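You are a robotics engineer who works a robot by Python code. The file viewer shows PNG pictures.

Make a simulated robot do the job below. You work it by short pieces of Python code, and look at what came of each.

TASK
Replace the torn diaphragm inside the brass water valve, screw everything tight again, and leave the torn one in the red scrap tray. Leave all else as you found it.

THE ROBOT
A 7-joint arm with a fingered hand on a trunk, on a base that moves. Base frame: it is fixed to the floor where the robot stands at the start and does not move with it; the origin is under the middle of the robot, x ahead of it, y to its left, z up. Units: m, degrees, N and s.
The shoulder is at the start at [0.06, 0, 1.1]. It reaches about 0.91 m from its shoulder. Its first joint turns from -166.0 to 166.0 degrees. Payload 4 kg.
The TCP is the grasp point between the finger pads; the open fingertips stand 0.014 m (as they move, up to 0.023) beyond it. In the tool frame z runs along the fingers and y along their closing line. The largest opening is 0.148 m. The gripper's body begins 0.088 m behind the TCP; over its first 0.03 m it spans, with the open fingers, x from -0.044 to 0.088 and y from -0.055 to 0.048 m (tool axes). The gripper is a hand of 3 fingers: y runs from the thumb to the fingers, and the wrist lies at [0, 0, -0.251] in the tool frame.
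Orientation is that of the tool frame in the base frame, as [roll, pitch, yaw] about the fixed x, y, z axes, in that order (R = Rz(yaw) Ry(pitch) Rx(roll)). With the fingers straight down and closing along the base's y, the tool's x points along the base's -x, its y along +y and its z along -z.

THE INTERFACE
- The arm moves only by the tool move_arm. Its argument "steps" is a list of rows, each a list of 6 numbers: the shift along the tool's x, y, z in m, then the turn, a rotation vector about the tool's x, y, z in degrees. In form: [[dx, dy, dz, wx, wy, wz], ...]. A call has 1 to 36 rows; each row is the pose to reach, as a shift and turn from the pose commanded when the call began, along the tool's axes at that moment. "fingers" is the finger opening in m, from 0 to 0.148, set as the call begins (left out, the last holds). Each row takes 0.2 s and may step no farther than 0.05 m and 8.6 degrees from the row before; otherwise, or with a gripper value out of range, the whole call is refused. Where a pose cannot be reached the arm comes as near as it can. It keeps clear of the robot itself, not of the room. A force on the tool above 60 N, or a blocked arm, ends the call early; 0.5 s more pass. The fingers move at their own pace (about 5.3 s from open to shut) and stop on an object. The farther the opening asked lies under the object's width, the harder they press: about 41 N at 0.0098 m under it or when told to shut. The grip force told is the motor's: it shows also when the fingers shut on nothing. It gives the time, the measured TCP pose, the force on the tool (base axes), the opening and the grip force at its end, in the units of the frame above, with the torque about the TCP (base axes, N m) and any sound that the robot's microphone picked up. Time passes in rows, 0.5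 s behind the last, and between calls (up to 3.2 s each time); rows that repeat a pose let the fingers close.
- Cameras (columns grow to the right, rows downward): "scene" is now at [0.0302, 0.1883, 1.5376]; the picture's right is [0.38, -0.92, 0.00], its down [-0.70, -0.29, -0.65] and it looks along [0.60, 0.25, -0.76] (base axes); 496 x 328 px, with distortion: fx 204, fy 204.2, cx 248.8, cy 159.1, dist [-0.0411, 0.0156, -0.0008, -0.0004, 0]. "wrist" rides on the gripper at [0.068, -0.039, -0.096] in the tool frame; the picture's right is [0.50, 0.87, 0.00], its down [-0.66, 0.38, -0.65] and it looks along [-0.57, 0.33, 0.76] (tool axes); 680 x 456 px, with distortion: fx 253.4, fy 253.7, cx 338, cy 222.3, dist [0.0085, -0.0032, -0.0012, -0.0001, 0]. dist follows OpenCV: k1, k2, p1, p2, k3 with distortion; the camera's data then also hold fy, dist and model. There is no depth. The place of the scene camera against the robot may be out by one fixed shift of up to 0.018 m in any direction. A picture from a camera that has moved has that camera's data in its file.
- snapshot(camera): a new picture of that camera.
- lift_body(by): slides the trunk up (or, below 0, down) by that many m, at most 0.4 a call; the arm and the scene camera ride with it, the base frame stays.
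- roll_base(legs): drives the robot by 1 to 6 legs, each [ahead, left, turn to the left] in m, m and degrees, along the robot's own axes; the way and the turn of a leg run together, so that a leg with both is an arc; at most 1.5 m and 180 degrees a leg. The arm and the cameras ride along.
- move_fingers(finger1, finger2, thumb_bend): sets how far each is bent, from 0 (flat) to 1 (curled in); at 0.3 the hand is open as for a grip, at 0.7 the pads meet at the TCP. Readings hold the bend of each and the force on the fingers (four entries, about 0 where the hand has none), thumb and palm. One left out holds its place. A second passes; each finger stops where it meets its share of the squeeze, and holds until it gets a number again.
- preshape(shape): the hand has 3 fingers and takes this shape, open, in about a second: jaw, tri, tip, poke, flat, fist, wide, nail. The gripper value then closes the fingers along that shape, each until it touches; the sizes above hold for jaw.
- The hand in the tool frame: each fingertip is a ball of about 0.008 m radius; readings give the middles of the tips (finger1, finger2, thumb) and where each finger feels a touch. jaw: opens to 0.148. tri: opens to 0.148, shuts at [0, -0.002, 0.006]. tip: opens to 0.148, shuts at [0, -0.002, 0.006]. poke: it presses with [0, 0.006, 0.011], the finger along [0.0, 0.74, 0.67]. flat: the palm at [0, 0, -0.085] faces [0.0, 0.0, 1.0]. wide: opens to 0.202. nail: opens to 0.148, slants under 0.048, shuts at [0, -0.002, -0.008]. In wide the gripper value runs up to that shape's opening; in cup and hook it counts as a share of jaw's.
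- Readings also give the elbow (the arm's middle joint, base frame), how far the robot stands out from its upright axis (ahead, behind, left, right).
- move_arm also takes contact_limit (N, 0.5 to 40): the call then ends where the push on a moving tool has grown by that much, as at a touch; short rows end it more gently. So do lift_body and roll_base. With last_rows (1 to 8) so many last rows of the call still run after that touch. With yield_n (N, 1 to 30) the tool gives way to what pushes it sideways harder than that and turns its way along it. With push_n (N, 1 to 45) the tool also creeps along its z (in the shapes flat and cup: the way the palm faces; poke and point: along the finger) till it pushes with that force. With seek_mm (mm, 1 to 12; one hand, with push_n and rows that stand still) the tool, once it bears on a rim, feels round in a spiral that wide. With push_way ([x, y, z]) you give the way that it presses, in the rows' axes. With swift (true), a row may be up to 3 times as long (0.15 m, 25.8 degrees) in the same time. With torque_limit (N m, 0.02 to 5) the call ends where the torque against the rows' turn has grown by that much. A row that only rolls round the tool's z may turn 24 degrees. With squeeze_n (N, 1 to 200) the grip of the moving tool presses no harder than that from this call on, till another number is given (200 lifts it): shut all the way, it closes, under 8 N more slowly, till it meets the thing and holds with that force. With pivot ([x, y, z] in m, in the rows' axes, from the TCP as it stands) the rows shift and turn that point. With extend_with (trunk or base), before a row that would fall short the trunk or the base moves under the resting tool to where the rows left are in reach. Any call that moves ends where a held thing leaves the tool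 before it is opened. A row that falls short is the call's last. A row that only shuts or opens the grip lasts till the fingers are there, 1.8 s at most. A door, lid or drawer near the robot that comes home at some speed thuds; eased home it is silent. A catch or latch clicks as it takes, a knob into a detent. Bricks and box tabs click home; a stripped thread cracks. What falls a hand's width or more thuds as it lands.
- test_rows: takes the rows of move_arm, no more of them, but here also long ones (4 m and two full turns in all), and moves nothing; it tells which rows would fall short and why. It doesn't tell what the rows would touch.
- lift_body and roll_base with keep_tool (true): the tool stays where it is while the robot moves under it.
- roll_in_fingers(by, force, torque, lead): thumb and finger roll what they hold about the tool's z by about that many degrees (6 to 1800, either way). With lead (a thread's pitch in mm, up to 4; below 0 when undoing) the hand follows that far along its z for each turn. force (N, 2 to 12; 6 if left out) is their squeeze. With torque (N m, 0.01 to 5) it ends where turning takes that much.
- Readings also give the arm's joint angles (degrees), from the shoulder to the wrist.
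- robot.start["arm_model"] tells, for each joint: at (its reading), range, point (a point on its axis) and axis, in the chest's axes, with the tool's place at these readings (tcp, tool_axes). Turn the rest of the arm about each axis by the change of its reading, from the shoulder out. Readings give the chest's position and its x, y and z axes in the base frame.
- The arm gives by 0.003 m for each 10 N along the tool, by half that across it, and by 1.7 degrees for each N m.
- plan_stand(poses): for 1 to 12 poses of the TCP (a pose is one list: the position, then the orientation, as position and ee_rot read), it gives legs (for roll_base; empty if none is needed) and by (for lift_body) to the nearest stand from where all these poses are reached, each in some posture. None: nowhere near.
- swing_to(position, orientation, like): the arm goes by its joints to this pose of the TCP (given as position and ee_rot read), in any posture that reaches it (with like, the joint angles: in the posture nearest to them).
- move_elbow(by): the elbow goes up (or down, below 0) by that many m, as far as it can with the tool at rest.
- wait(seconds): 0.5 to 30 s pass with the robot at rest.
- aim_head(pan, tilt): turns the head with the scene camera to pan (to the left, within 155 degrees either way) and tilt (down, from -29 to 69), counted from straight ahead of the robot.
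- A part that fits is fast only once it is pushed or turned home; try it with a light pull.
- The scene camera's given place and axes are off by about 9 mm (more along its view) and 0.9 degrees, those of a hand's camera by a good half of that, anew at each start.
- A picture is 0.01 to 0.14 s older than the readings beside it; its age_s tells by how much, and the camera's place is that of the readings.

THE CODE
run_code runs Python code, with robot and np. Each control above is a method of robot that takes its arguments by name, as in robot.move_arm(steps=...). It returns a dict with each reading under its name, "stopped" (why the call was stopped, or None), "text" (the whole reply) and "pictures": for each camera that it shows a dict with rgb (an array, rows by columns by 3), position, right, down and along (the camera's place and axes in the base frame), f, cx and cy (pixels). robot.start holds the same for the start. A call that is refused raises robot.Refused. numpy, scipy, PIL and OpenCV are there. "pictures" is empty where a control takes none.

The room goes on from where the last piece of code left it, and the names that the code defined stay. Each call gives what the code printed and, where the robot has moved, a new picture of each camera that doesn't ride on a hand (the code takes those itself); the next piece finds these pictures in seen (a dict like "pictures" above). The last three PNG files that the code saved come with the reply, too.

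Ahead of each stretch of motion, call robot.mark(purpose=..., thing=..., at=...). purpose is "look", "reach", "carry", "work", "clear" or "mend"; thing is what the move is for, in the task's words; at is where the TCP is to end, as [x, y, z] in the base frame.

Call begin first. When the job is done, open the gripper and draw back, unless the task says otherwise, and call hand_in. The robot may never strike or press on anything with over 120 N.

Request:
begin()

```text
The code runs in /workdir/runs/start0.
time_s: 0.0
position: [0.2632, -0.2158, 1.0718]
ee_rot: [180.0, 0.0, 179.9]
ft_force: [-0.4, -0.4, 1.1]
moment: [0.0, 0.01, -0.03]
grip_width: 0.1481
grip_force: 0.1
shape: jaw
bend: [0.3, 0.3, 0.3]
finger forces: [0.1, 0.0, 0.0, 0.2, 0.0, 0.1]
fingertips: [[0.0711, 0.0412, 0.0061], [-0.0719, 0.0408, 0.0058], [-0.0002, -0.0826, 0.0059]]
joint angles: [45.4, -7.4, -1.2, 124.7, -0.2, 62.6, -136.5]
elbow: [0.0549, 0.0017, 1.4391]
trunk travel left (down, up): [-0.535, 0.055]
robot x, y, heading: [0.0009, 0.0006, -0.0]
stands out: [0.346, 0.285, 0.341, 0.307]
chest position: [-0.0004, 0.0009, 1.1001]
chest axes: [[1.0, 0.0, 0.0], [0.0, 1.0, 0.0], [0.0, 0.0, 1.0]]
head pan, tilt: [22.5, 49.4]
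at 0 s; pictures: scene
```

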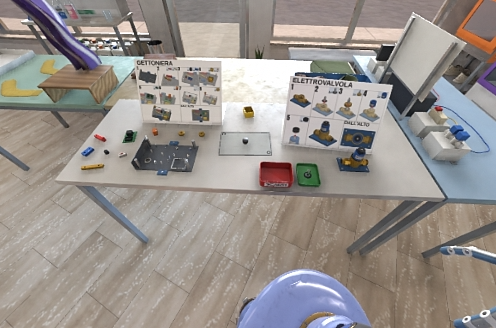

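```python
import numpy as np, cv2
from PIL import Image
s=robot.start
print({k:(v if k not in('pictures','text') else None) for k,v in s.items()})
p=s['pictures']['scene']
print({k:v for k,v in p.items() if k!='rgb'})
def sv(p,name,box=None,sc=3):
    im=p['rgb'] if isinstance(p,dict) else p
    if box: im=im[box[1]:box[3],box[0]:box[2]]
    im=cv2.resize(im,None,fx=sc,fy=sc,interpolation=cv2.INTER_CUBIC)
    Image.fromarray(im).save(name)
sv(p,'a.png',sc=3)
sv(p,'b.png',(240,60,420,200),7)
w=robot.snapshot(camera='wrist')
print(w.keys())
w=w['pictures']['wrist']
sv(w,'c.png',sc=2)
```

```text
{'stopped': None, 'text': None, 'time_s': 0.0, 'position': [0.2632, -0.2158, 1.0718], 'ee_rot': [180.0, 0.0, 179.9], 'ft_force': [-0.4, -0.4, 1.1], 'moment': [0.0, 0.01, -0.03], 'grip_width': 0.1481, 'grip_force': 0.1, 'shape': 'jaw', 'bend': [0.3, 0.3, 0.3], 'finger forces': [0.1, 0.0, 0.0, 0.2, 0.0, 0.1], 'fingertips': [[0.0711, 0.0412, 0.0061], [-0.0719, 0.0408, 0.0058], [-0.0002, -0.0826, 0.0059]], 'joint angles': [45.4, -7.4, -1.2, 124.7, -0.2, 62.6, -136.5], 'elbow': [0.0549, 0.0017, 1.4391], 'trunk travel left (down, up)': [-0.535, 0.055], 'robot x, y, heading': [0.0009, 0.0006, -0.0], 'stands out': [0.346, 0.285, 0.341, 0.307], 'chest position': [-0.0004, 0.0009, 1.1001], 'chest axes': [[1.0, 0.0, 0.0], [0.0, 1.0, 0.0], [0.0, 0.0, 1.0]], 'head pan, tilt': [22.5, 49.4], 'pictures': None, 'arm_model': {'at': [45.4, -7.38, -1.17, 124.73, -0.18, 62.65, -136.48], 'range': [[-164.0, 164.0], [-84.0, 118.0], [-147.0, 147.0], [2.0, 147.0], [-164.0, 164.0], [-115.0, 115.0], [-172.0, 172.0]], 'point': [[0.06, 0.0, -0.1617], [0.06, 0.0, 0.0002], [0.0509, 0.0092, 0.1003], [0.0545, 0.0045, 0.3387], [0.1293, -0.0744, 0.3236], [0.2638, -0.2161, 0.2225], [0.2638, -0.2161, 0.1525]], 'axis':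 [[0.0, 0.0, -1.0], [0.7121, 0.7021, 0.0], [-0.0902, 0.0915, 0.9917], [0.7261, 0.6875, 0.0026], [0.6115, -0.6441, -0.4595], [0.7252, 0.6886, -0.0001], [-0.0001, -0.0001, -1.0]], 'slides': [False, False, False, False, False, False, False], 'tcp': [0.2638, -0.2161, -0.0282], 'tool_axes': [[-1.0, 0.0001, 0.0001], [0.0001, 1.0, -0.0001], [-0.0001, -0.0001, -1.0]]}}
{'position': array([0.0302, 0.1883, 1.5376]), 'right': array([ 0.3819, -0.9242,  0.    ]), 'down': array([-0.7015, -0.2899, -0.6511]), 'along': array([ 0.6017,  0.2486, -0.759 ]), 'f': 204.0, 'cx': 248.8, 'cy': 159.1, 'fy': 204.2, 'dist': array([-0.0411,  0.0156, -0.0008, -0.0004,  0.    ]), 'model': 'radial', 'age_s': 0.042}
dict_keys(['stopped', 'text', 'taken', 'pictures'])
at 0 s; pictures: a.png, b.png, c.png
```

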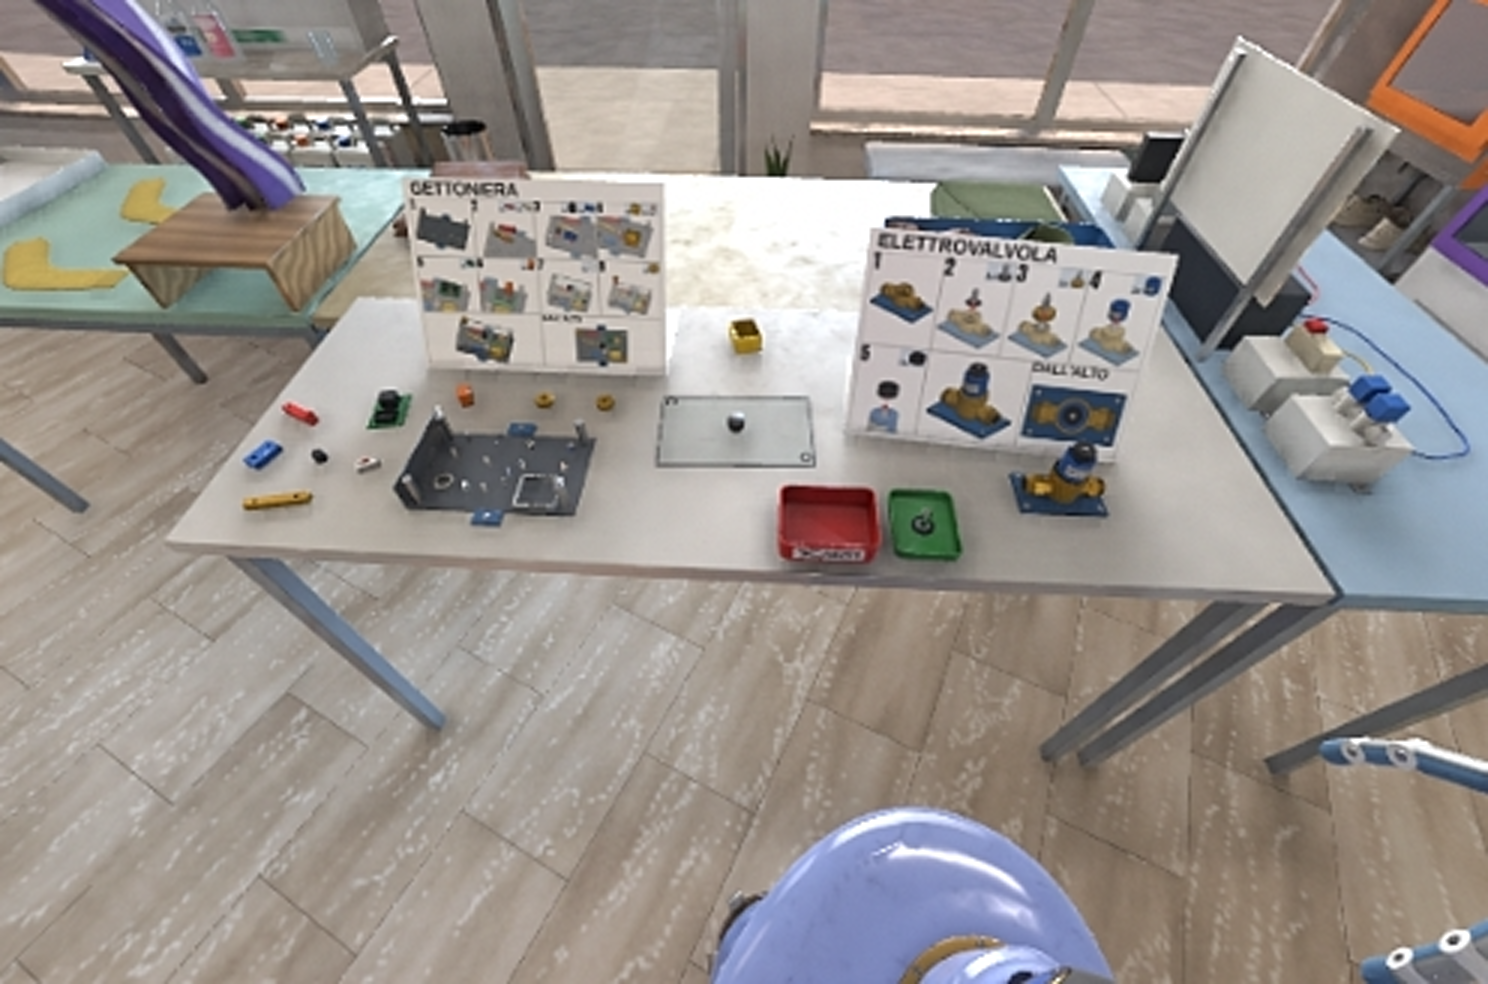

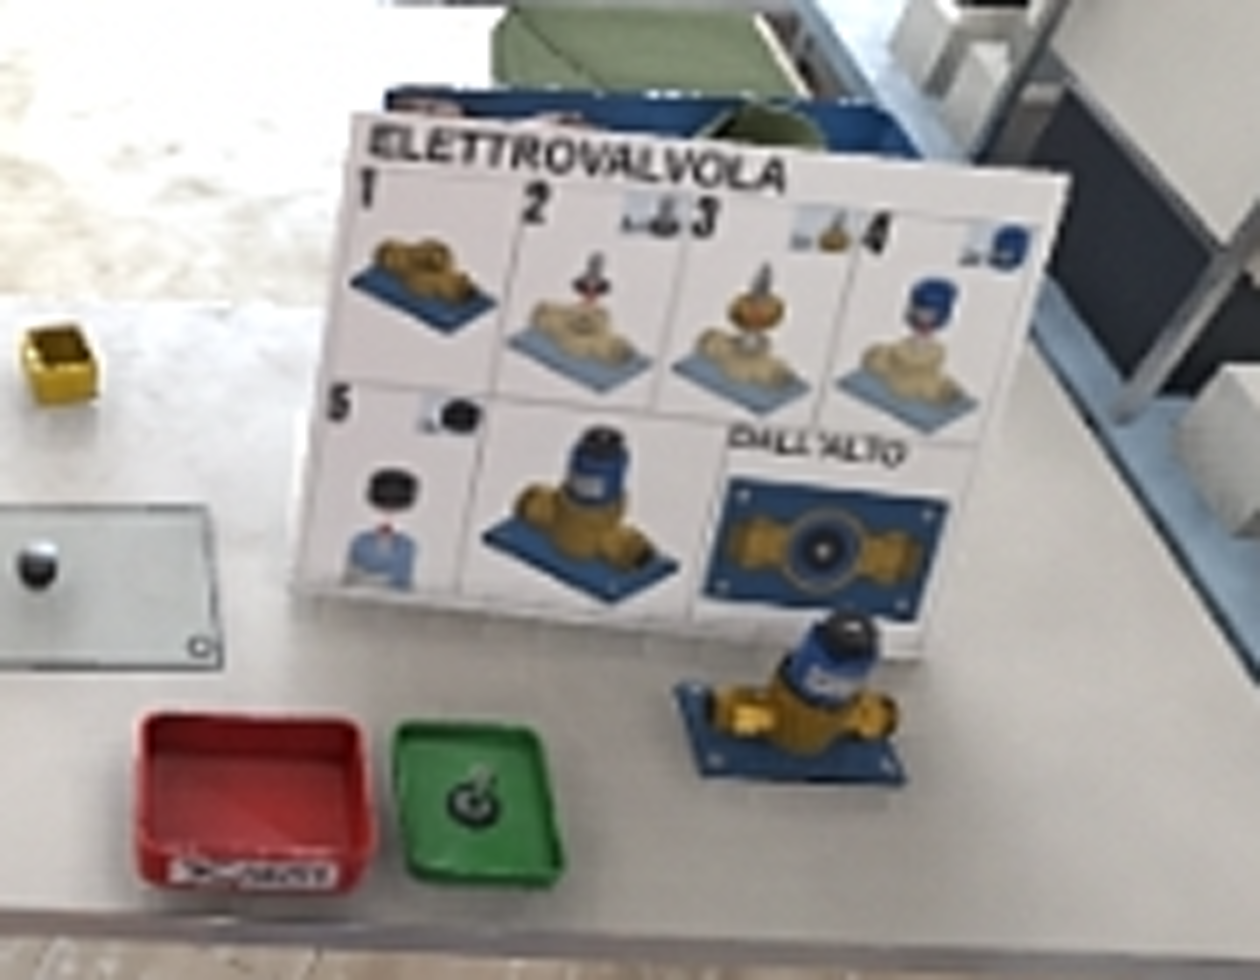

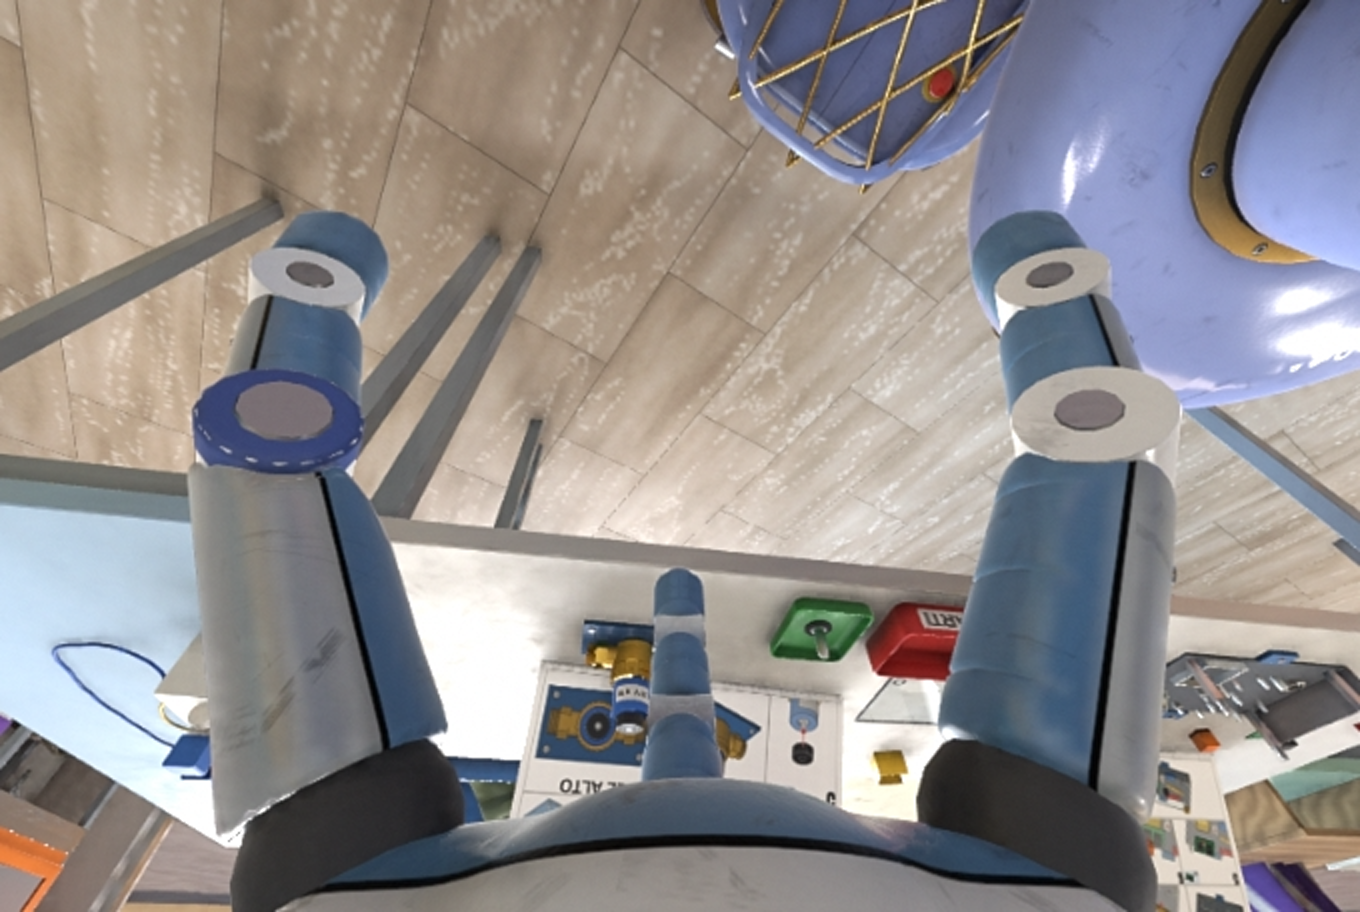

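```python
from scipy.spatial.transform import Rotation as Rot
def Kof(p): return np.array([[p['f'],0,p['cx']],[0,p.get('fy',p['f']),p['cy']],[0,0,1.]])
def Rof(p): return np.stack([p['right'],p['down'],p['along']],1)
def ray(p,u,v):
    q=cv2.undistortPoints(np.array([[[u,v]]],float),Kof(p),np.array(p['dist']))[0,0]
    d=Rof(p)@np.array([q[0],q[1],1.]); return np.array(p['position']),d/np.linalg.norm(d)
def atz(p,u,v,z):
    o,d=ray(p,u,v); return o+d*(z-o[2])/d[2]
def proj(p,X):
    X=np.atleast_2d(X).astype(float); c=(X-p['position'])@Rof(p)
    return cv2.projectPoints(c,np.zeros(3),np.zeros(3),Kof(p),np.array(p['dist']))[0][:,0]
def tri(*obs):
    A=np.zeros((3,3));b=np.zeros(3)
    for p,u,v in obs:
        o,d=ray(p,u,v);M=np.eye(3)-np.outer(d,d);A+=M;b+=M@o
    X=np.linalg.solve(A,b)
    return X,[np.round(proj(p,X)[0]-[u,v],1) for p,u,v in obs]
np.set_printoptions(precision=4,suppress=True)
S0=p;W0=w
def sv(p,name,box=None,sc=3,grid=0):
    im=p['rgb'] if isinstance(p,dict) else p
    if box is None: box=(0,0,im.shape[1],im.shape[0])
    im=im[box[1]:box[3],box[0]:box[2]]
    im=cv2.resize(im,None,fx=sc,fy=sc,interpolation=cv2.INTER_CUBIC).copy()
    if grid:
        for x in range((box[0]//grid+1)*grid,box[2],grid):
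            X=int((x-box[0]+.5)*sc);cv2.line(im,(X,0),(X,8),(255,0,0),1);cv2.putText(im,str(x),(X-12,22),0,.45,(255,0,0),1)
            for y in range((box[1]//grid+1)*grid,box[3],grid):
                Y=int((y-box[1]+.5)*sc);cv2.circle(im,(X,Y),1,(255,0,255),-1)
        for y in range((box[1]//grid+1)*grid,box[3],grid):
            Y=int((y-box[1]+.5)*sc);cv2.line(im,(0,Y),(8,Y),(255,0,0),1);cv2.putText(im,str(y),(10,Y+4),0,.45,(255,0,0),1)
    Image.fromarray(im).save(name)
sv(W0,'a.png',(270,280,500,410),6,10)
sv(S0,'b.png',(250,130,390,200),10,10)
print({k:v for k,v in w.items() if k!='rgb'})
print(tri((S0,307.3,174.2),(W0,409,315)))
print(tri((S0,368.8,171.5),(W0,292,310)))
print(tri((S0,361,149.5),(W0,315,365)))
```

```text
{'position': array([ 0.1958, -0.2538,  1.1683]), 'right': array([-0.5004,  0.8658,  0.0002]), 'down': array([0.6546, 0.3781, 0.6546]), 'along': array([ 0.5667,  0.3277, -0.7559]), 'f': 253.4, 'cx': 338.0, 'cy': 222.3, 'fy': 253.7, 'dist': array([ 0.0085, -0.0032, -0.0012, -0.0001,  0.    ]), 'model': 'radial', 'age_s': 0.048}
(array([0.5787, 0.1555, 0.8689]), [array([ 0.3, -0.4]), array([ 0.4, -0.7])])
(array([ 0.6932, -0.0825,  0.8672]), [array([ 0.5, -0.5]), array([ 0.9, -1. ])])
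(array([ 0.7022, -0.0127,  0.9645]), [array([ 0.8, -0.7]), array([ 1.2, -1.6])])
at 0 s; pictures: a.png, b.png
```

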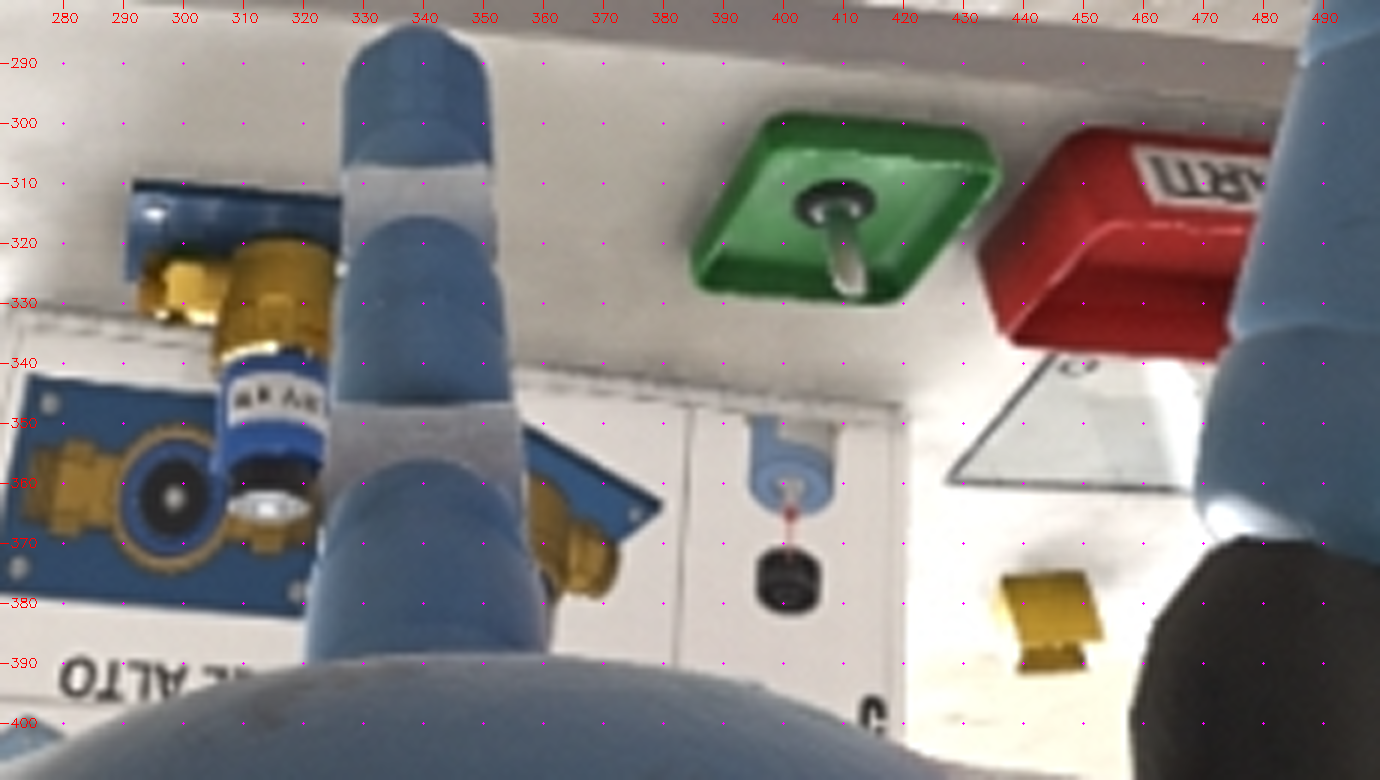

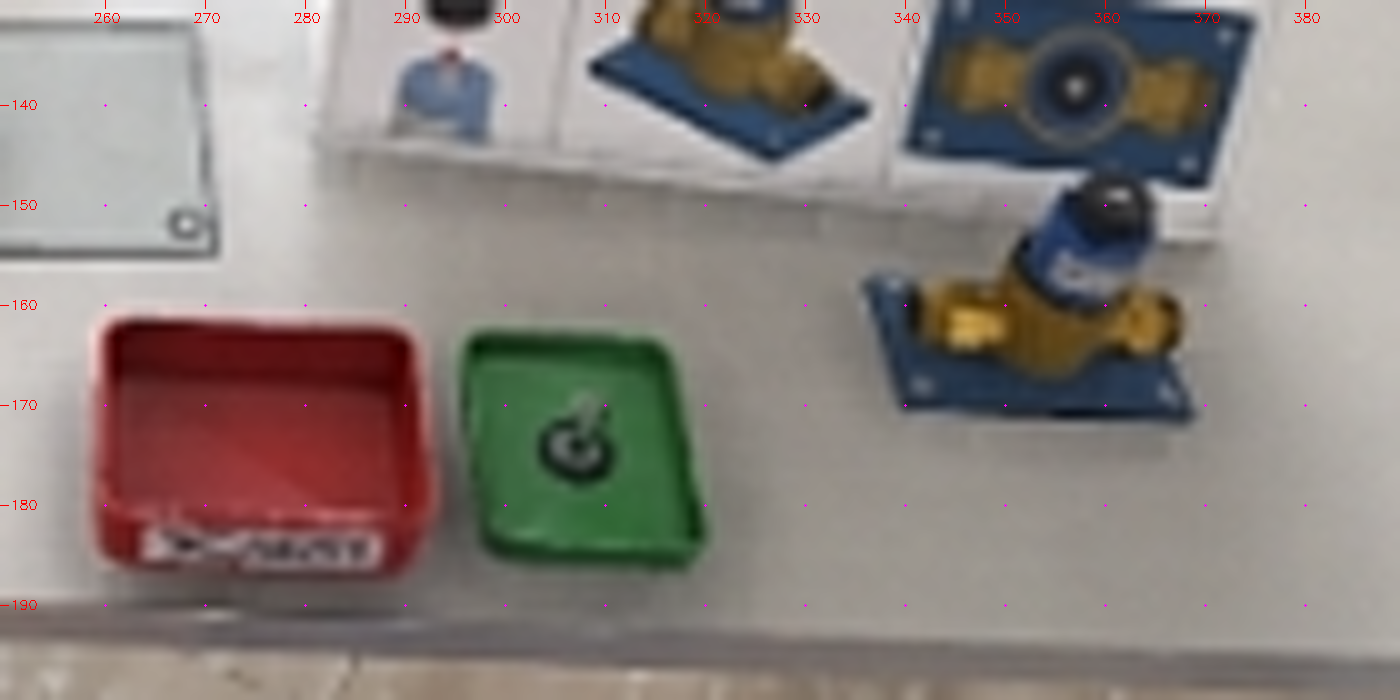

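```python
zt=0.865
for n,(u,v) in dict(edgeL=(56,181),edgeR=(445,198),edgeM=(300,191),boardL=(281,144),boardR=(371,153.5),plFL=(340,170.5),plFR=(369,171.5),plBL=(336,157.5),redFL=(260,187),redFR=(291,187),grFL=(298,185),grFR=(319,186),tblBR=(385,106),glassR=(271,155)).items():
    print(n,atz(S0,u,v,zt))
print('boardL',tri((S0,281,144),(W0,421,347)))
print('boardR',tri((S0,371,153.5),(W0,273,331)))
print('dallalto centre',tri((S0,357,138),(W0,298.5,362.5)))
print('nut pic',tri((S0,295.7,129.3),(W0,401,376)))
for z in (1.05,1.1,1.15): print(atz(S0,290,76,z),atz(S0,392,85,z))
print('red top',tri((S0,292,181),(W0,455,317)))
for n,(u,v) in dict(l1=(349,253),l2=(361,253),l3=(425,256),l4=(146,242)).items():print(n,atz(S0,u,v,0))
for yaw in (180,150,120,90,210):
    print(yaw,robot.plan_stand(poses=[[0.70,-0.013,0.9,180,0,yaw],[0.70,-0.013,1.08,180,0,yaw],[0.58,0.155,0.88,180,0,yaw],[0.54,0.26,0.95,180,0,yaw]]))
```

```text
edgeL [0.155  1.0878 0.865 ]
edgeR [ 0.6682 -0.3592  0.865 ]
edgeM [0.4893 0.165  0.865 ]
boardL [0.7058 0.3056 0.865 ]
boardR [ 0.8043 -0.0883  0.865 ]
plFL [0.6508 0.0324 0.865 ]
plFR [ 0.692  -0.0822  0.865 ]
plBL [0.7186 0.057  0.865 ]
redFL [0.4479 0.3137 0.865 ]
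redFR [0.4939 0.2019 0.865 ]
grFL [0.5134 0.1787 0.865 ]
grFR [0.5401 0.1009 0.865 ]
tblBR [ 1.2296 -0.159   0.865 ]
glassR [0.6229 0.327  0.865 ]
boardL (array([0.7059, 0.306 , 0.8637]), [array([-0.1,  0.2]), array([-0.2,  0.3])])
boardR (array([ 0.7989, -0.087 ,  0.8721]), [array([ 0.4, -0.3]), array([ 0.6, -0.7])])
dallalto centre (array([ 0.8139, -0.0057,  0.9242]), [array([ 0.4, -0.3]), array([ 0.6, -0.7])])
nut pic (array([0.7551, 0.2599, 0.9294]), [array([-0.1,  0.2]), array([-0.2,  0.3])])
[0.9882 0.3659 1.05  ] [ 1.0979 -0.1001  1.05  ]
[0.8899 0.3477 1.1   ] [ 0.9884 -0.0705  1.1   ]
[0.7917 0.3295 1.15  ] [ 0.879  -0.0409  1.15  ]
red top (array([0.5008, 0.2044, 0.8976]), [array([ 0.2, -0.3]), array([ 0.4, -0.6])])
l1 [ 0.7011 -0.3163 -0.    ]
l2 [ 0.7334 -0.3976  0.    ]
l3 [ 0.884 -0.831  0.   ]
l4 [0.2052 1.0886 0.    ]
180 {'stopped': None, 'text': 'legs: [[0.15, 0.0, 0.0]]\nby: 0.0', 'legs': [[0.15, 0.0, 0.0]], 'by': 0.0, 'pictures': {}}
150 {'stopped': None, 'text': 'legs: [[0.15, 0.0, 0.0]]\nby: 0.0', 'legs': [[0.15, 0.0, 0.0]], 'by': 0.0, 'pictures': {}}
120 {'stopped': None, 'text': 'legs: [[0.15, 0.0, 0.0]]\nby: 0.0', 'legs': [[0.15, 0.0, 0.0]], 'by': 0.0, 'pictures': {}}
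90 {'stopped': None, 'text': 'legs: [[0.15, 0.0, 0.0]]\nby: 0.0', 'legs': [[0.15, 0.0, 0.0]], 'by': 0.0, 'pictures': {}}
210 {'stopped': None, 'text': 'legs: [[0.15, 0.0, 0.0]]\nby: 0.0', 'legs': [[0.15, 0.0, 0.0]], 'by': 0.0, 'pictures': {}}
at 0 s; pictures: scene
```

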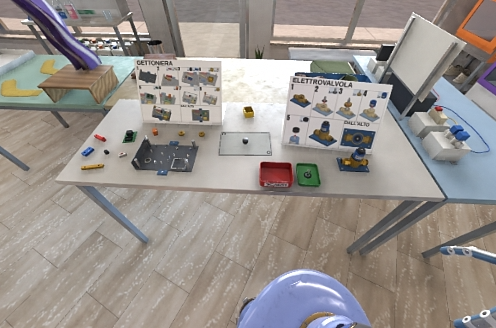

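```python
def show(r,full=False):
    if full: print(r['text']);return
    print({k:r.get(k) for k in ('stopped','time_s','position','ee_rot','ft_force','moment','grip_width','grip_force','finger forces','fingertips','joint angles')})
    ex=[l for l in r['text'].split('\n') if l.split(':')[0] not in ('time_s','position','ee_rot','ft_force','moment','grip_width','grip_force','shape','bend','finger forces','fingertips','joint angles','elbow','trunk travel left (down, up)','robot x, y, heading','stands out','chest position','chest axes','head pan, tilt')]
    if ex: print('  EXTRA',ex)
robot.mark(purpose='reach',thing='brass water valve',at=[0.443,-0.216,1.072])
r=robot.roll_base(legs=[[0.18,0,0]]);show(r,True)
robot.mark(purpose='look',thing='brass water valve',at=r['position'])
r=robot.aim_head(pan=-12,tilt=50);show(r)
last=r
def snap(c='wrist'): return robot.snapshot(camera=c)['pictures'][c]
S1=snap('scene');W1=snap()
sv(S1,'a.png',(130,60,380,240),6,20)
sv(W1,'b.png',sc=2,grid=20)
```

```text
time_s: 1.9
position: [0.44, -0.2149, 1.0709]
ee_rot: [180.0, 0.0, 179.9]
ft_force: [-0.7, 0.2, -0.1]
moment: [-0.01, 0.02, 0.01]
grip_width: 0.1481
grip_force: 0.1
shape: jaw
bend: [0.3, 0.3, 0.3]
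finger forces: [0.1, 0.0, 0.1, 0.0, 0.0, 0.0]
fingertips: [[0.0711, 0.0412, 0.0061], [-0.0719, 0.0408, 0.0058], [-0.0002, -0.0826, 0.0059]]
joint angles: [45.4, -7.4, -1.2, 124.7, -0.2, 62.7, -136.5]
elbow: [0.235, 0.0052, 1.4395]
trunk travel left (down, up): [-0.535, 0.055]
robot x, y, heading: [0.1765, 0.0019, -0.2]
stands out: [0.346, 0.309, 0.341, 0.307]
chest position: [0.1769, 0.0005, 1.0994]
chest axes: [[1.0, 0.0, 0.0005], [0.0, 1.0, 0.0], [-0.0005, 0.0, 1.0]]
head pan, tilt: [22.5, 49.4]
{'stopped': None, 'time_s': 3.3, 'position': [0.4402, -0.2149, 1.0707], 'ee_rot': [180.0, 0.0, 179.9], 'ft_force': [-0.1, 0.3, -0.6], 'moment': [0.01, 0.01, 0.06], 'grip_width': 0.1481, 'grip_force': 0.1, 'finger forces': [0.0, 0.0, 0.0, 0.0, 0.0, 0.0], 'fingertips': [[0.0711, 0.0412, 0.0061], [-0.0719, 0.0408, 0.0058], [-0.0002, -0.0826, 0.0059]], 'joint angles': [45.4, -7.4, -1.2, 124.7, -0.2, 62.6, -136.5]}
at 3 s; pictures: scene, a.png, b.png
```

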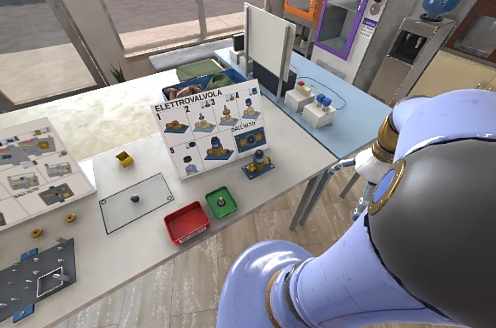

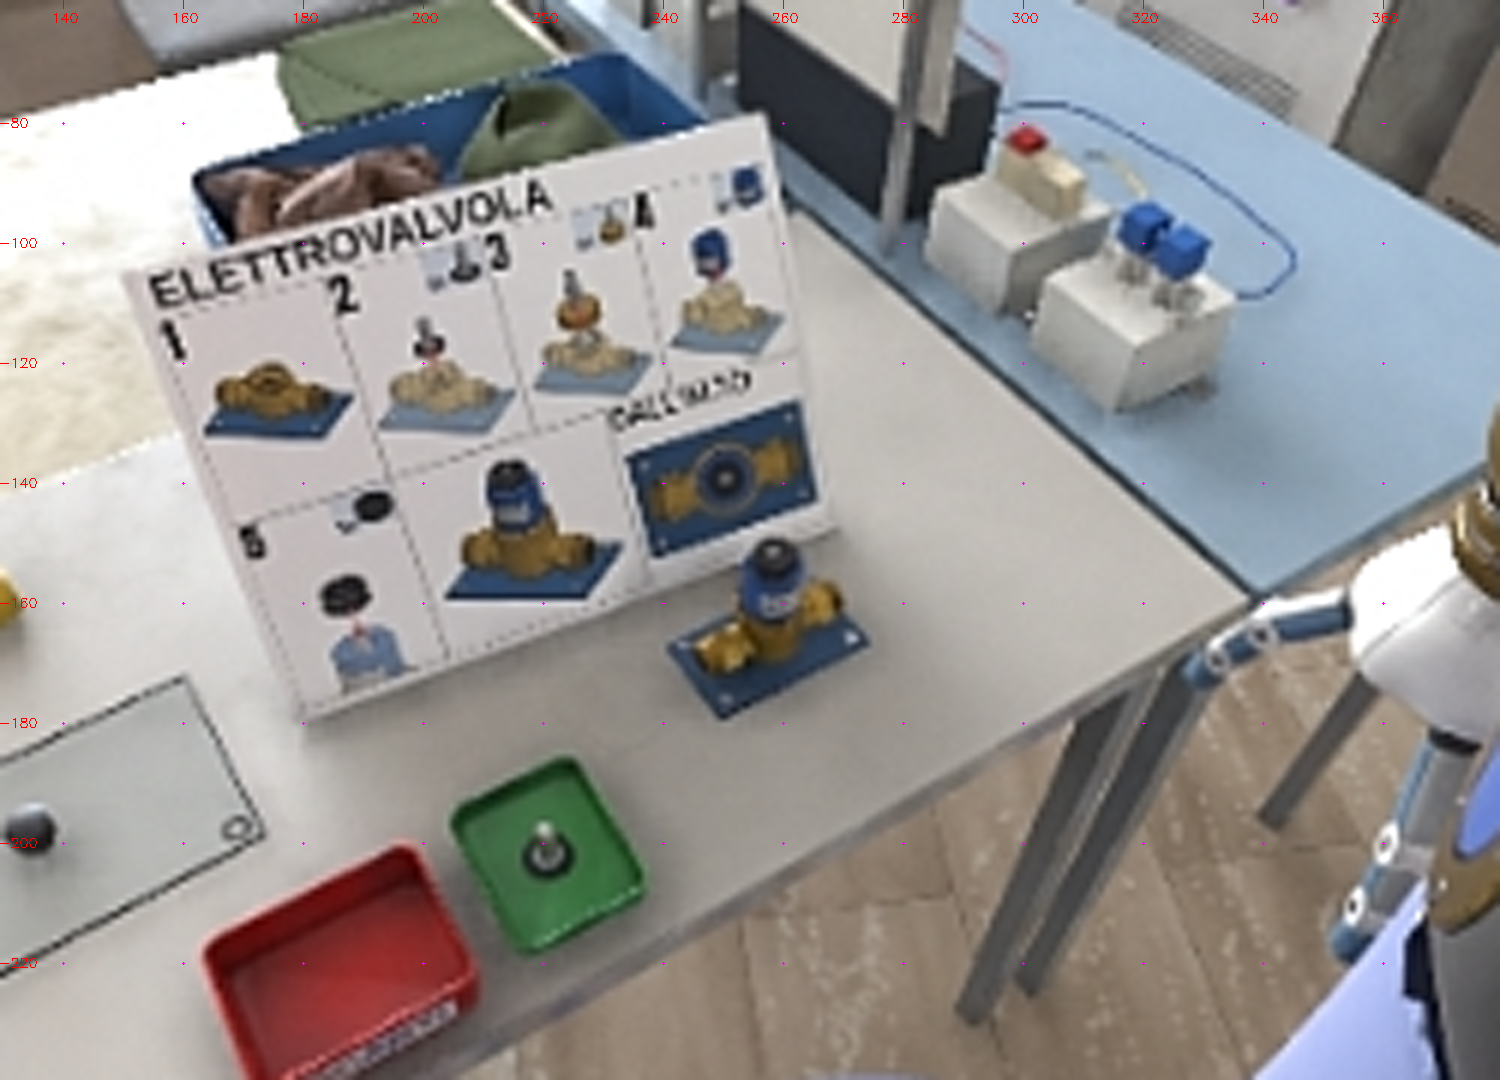

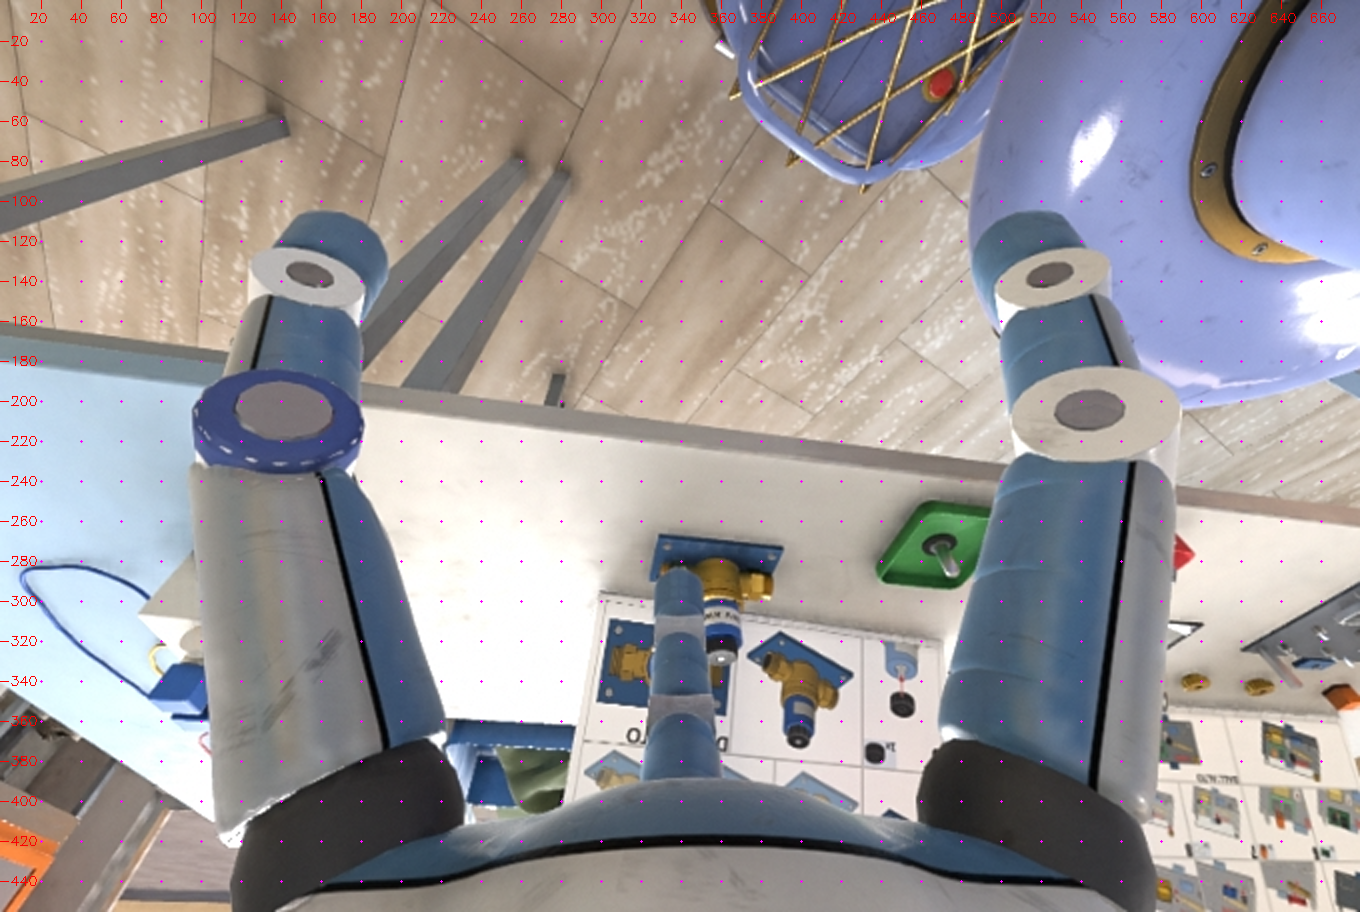

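```python
sv(W1,'a.png',(310,250,410,345),12,10)
sv(S1,'b.png',(232,140,284,186),22,5)
print(tri((S0,361,149.2),(W0,314.5,364),(S1,258.3,151.8),(W1,360.5,328.3)))
print(tri((S0,307.3,174.2),(W0,409,314),(S1,220.7,202.2),(W1,469.5,272)))
```

```text
(array([ 0.7114, -0.0128,  0.9605]), [array([ 0.5, -1.2]), array([-0.2, -1.1]), array([0.2, 0.4]), array([ 1.3, -0.9])])
(array([0.5823, 0.1566, 0.8651]), [array([-0.1, -0.6]), array([-0.6, -0.4]), array([0.2, 0.3]), array([ 0.7, -0. ])])
at 3 s; pictures: a.png, b.png
```

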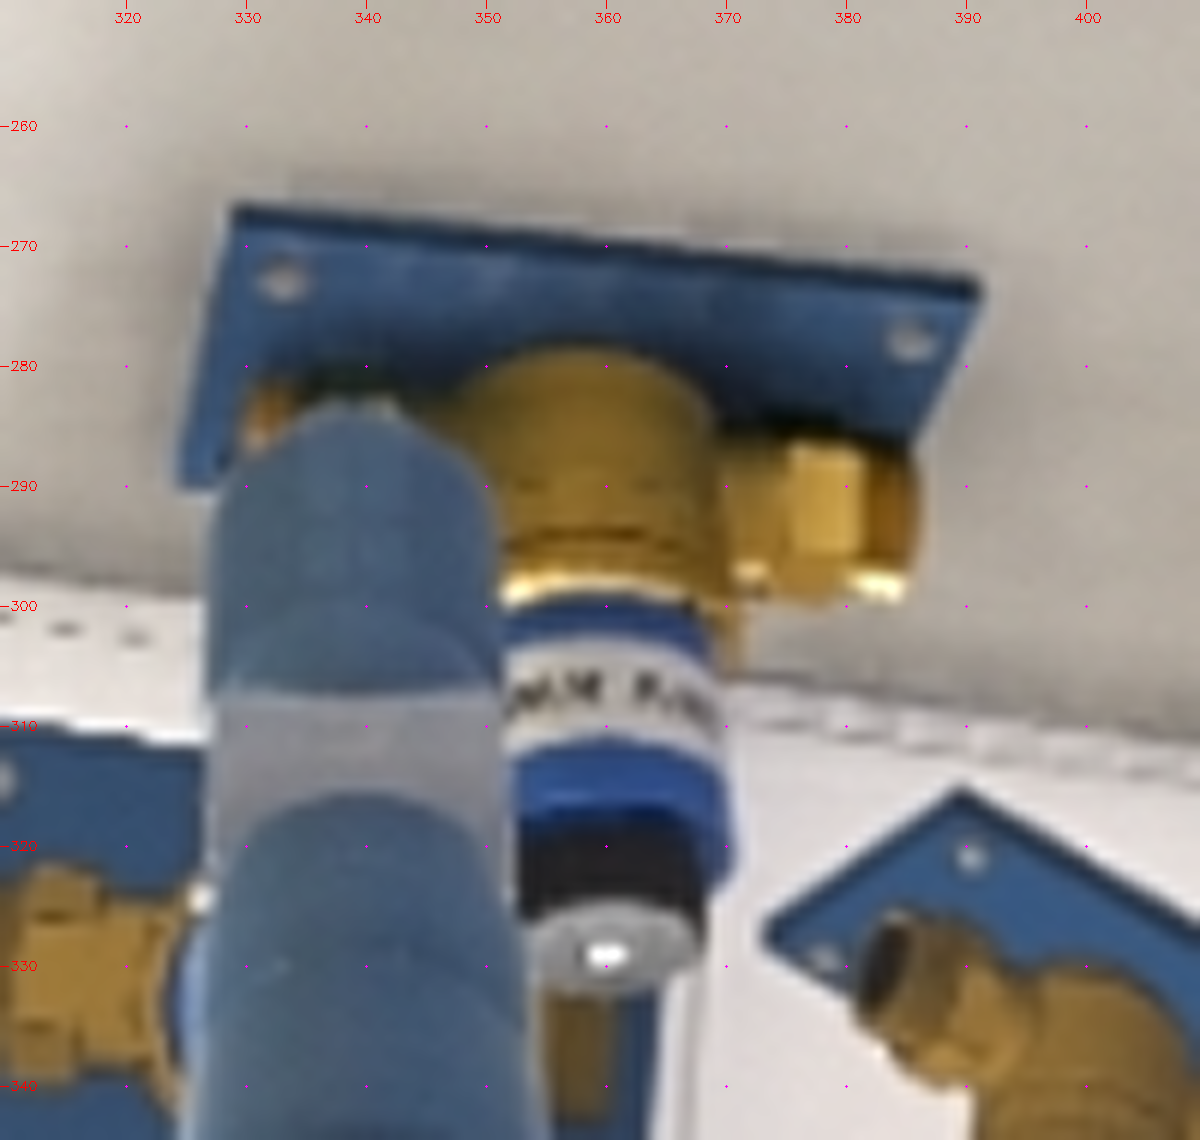

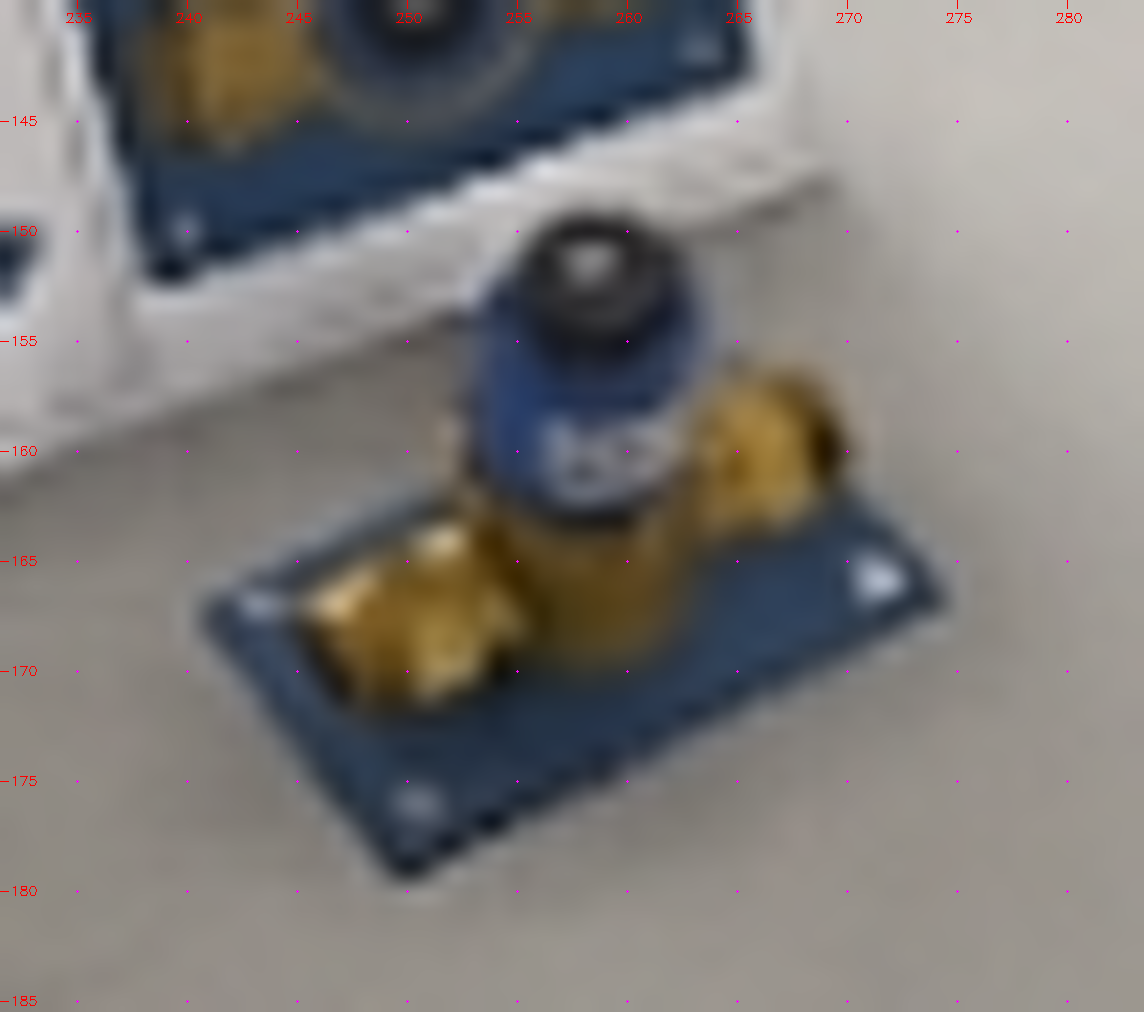

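```python
def Rdown(yaw): return Rot.from_euler('xyz',[180,0,yaw],degrees=True)
cmd=dict(p=np.array(last['position']),R=Rot.from_euler('xyz',last['ee_rot'],degrees=True))
def sync(r=None):
    r=r or last
    cmd['p']=np.array(r['position']);cmd['R']=Rot.from_euler('xyz',r['ee_rot'],degrees=True)
def mkrows(pts,yaw=None,step=0.04,n=None,ease=True,rs=7.0,blend=0.02):
    P=np.vstack([cmd['p'],np.atleast_2d(np.array(pts,float))])
    Q=[P[0]]
    for i in range(1,len(P)-1):
        a,b,c=P[i-1],P[i],P[i+1];la,lc=np.linalg.norm(b-a),np.linalg.norm(c-b);d=min(blend,la/2,lc/2)
        A=b+(a-b)/la*d;C=b+(c-b)/lc*d
        for t in np.linspace(0,1,9):Q.append((1-t)**2*A+2*t*(1-t)*b+t*t*C)
    Q.append(P[-1]);Q=np.array(Q)
    s=np.r_[0,np.cumsum(np.linalg.norm(np.diff(Q,axis=0),axis=1)+1e-9)]
    rv=np.zeros(3) if yaw is None else (cmd['R'].inv()*Rdown(yaw)).as_rotvec(degrees=True)
    k=1.25 if ease else 1
    if n is None:n=int(max(1,np.ceil(k*s[-1]/step),np.ceil(k*np.linalg.norm(rv)/rs)))
    t=np.arange(1,n+1)/n
    if ease:t=0.5*t+0.5*(3*t*t-2*t**3)
    X=np.stack([np.interp(t*s[-1],s,Q[:,j]) for j in range(3)],1)
    rows=np.hstack([cmd['R'].inv().apply(X-cmd['p']),t[:,None]*rv])
    return rows,P[-1],cmd['R']*Rot.from_rotvec(rv,degrees=True)
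def go(pts,yaw=None,step=0.04,n=None,ease=True,hold=0,blend=0.02,quiet=False,rs=7.0,**kw):
    global last
    rows,p,R=mkrows(pts,yaw,step,n,ease,rs=rs,blend=blend)
    rows=rows.tolist()+[rows[-1].tolist()]*hold
    last=robot.move_arm(steps=rows,**kw)
    cmd['p']=p;cmd['R']=R
    if last['stopped'] or 'push_n' in kw or 'yield_n' in kw: sync()
    if not quiet: show(last)
    return last
robot.mark(purpose='reach',thing='black nut of the valve',at=[0.711,-0.013,0.96])
last=robot.preshape(shape='tip');show(last)
go([0.655,-0.055,1.03],yaw=158,fingers=0.06)
W2=snap();sv(W2,'a.png',sc=2,grid=20)
```

```text
{'stopped': None, 'time_s': 4.2, 'position': [0.4403, -0.2149, 1.0707], 'ee_rot': [180.0, 0.0, 179.9], 'ft_force': [-0.2, 0.6, 0.1], 'moment': [0.01, 0.01, 0.02], 'grip_width': 0.1481, 'grip_force': 0.0, 'finger forces': [0.0, 0.0, 0.0, 0.0, 0.1, 0.0], 'fingertips': [[0.0711, 0.0412, 0.0061], [-0.0719, 0.0408, 0.0058], [-0.0002, -0.0826, 0.0059]], 'joint angles': [45.4, -7.4, -1.2, 124.7, -0.2, 62.6, -136.5]}
{'stopped': None, 'time_s': 6.4, 'position': [0.6549, -0.0552, 1.0293], 'ee_rot': [-179.9, -0.2, 158.0], 'ft_force': [0.0, 0.8, 0.3], 'moment': [0.03, 0.03, 0.0], 'grip_width': 0.058, 'grip_force': 0.1, 'finger forces': [0.0, 0.0, 0.0, 0.0, 0.0, 0.0], 'fingertips': [[0.0324, 0.0174, 0.006], [-0.0322, 0.019, 0.0058], [-0.0002, -0.0373, 0.0062]], 'joint angles': [21.6, 16.2, 16.8, 105.0, -5.6, 59.8, -70.6]}
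  EXTRA ["joints allow a turn about the tool's z of: [300.0, -150.0]"]
at 6 s; pictures: scene, a.png
```

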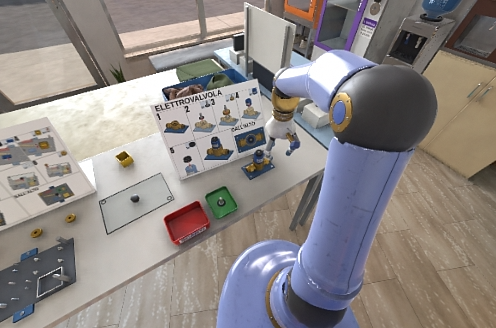

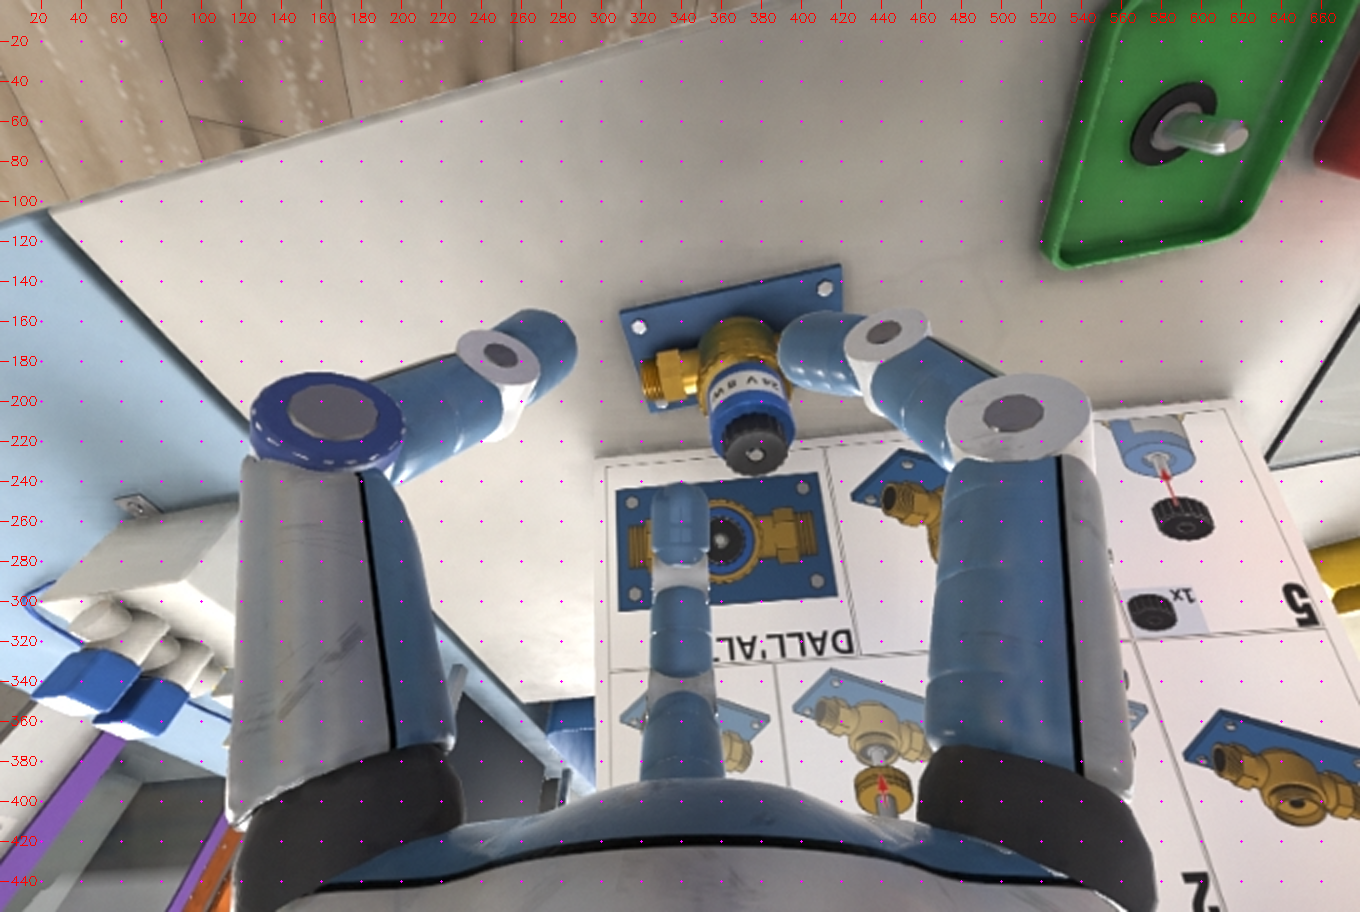

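```python
sv(W2,'a.png',(300,120,430,250),9,10)
sv(W2,'b.png',(545,25,640,100),12,10)
im=W2['rgb'][::-1,::-1]
sv(im,'c.png',(0,0,400,260),4)
print(tri((W0,314.5,364),(W1,360,329),(W2,377.3,226.5)))
print(tri((S1,258.3,151.3),(W1,360,329),(W2,377.3,226.5)))
```

```text
(array([ 0.7195, -0.0101,  0.9593]), [array([-0.7, -0.2]), array([0.5, 0.1]), array([0.8, 0. ])])
(array([ 0.7166, -0.0125,  0.9612]), [array([-0.2, -0.2]), array([0.3, 0.2]), array([-0.9, -1.2])])
at 6 s; pictures: a.png, b.png, c.png
```

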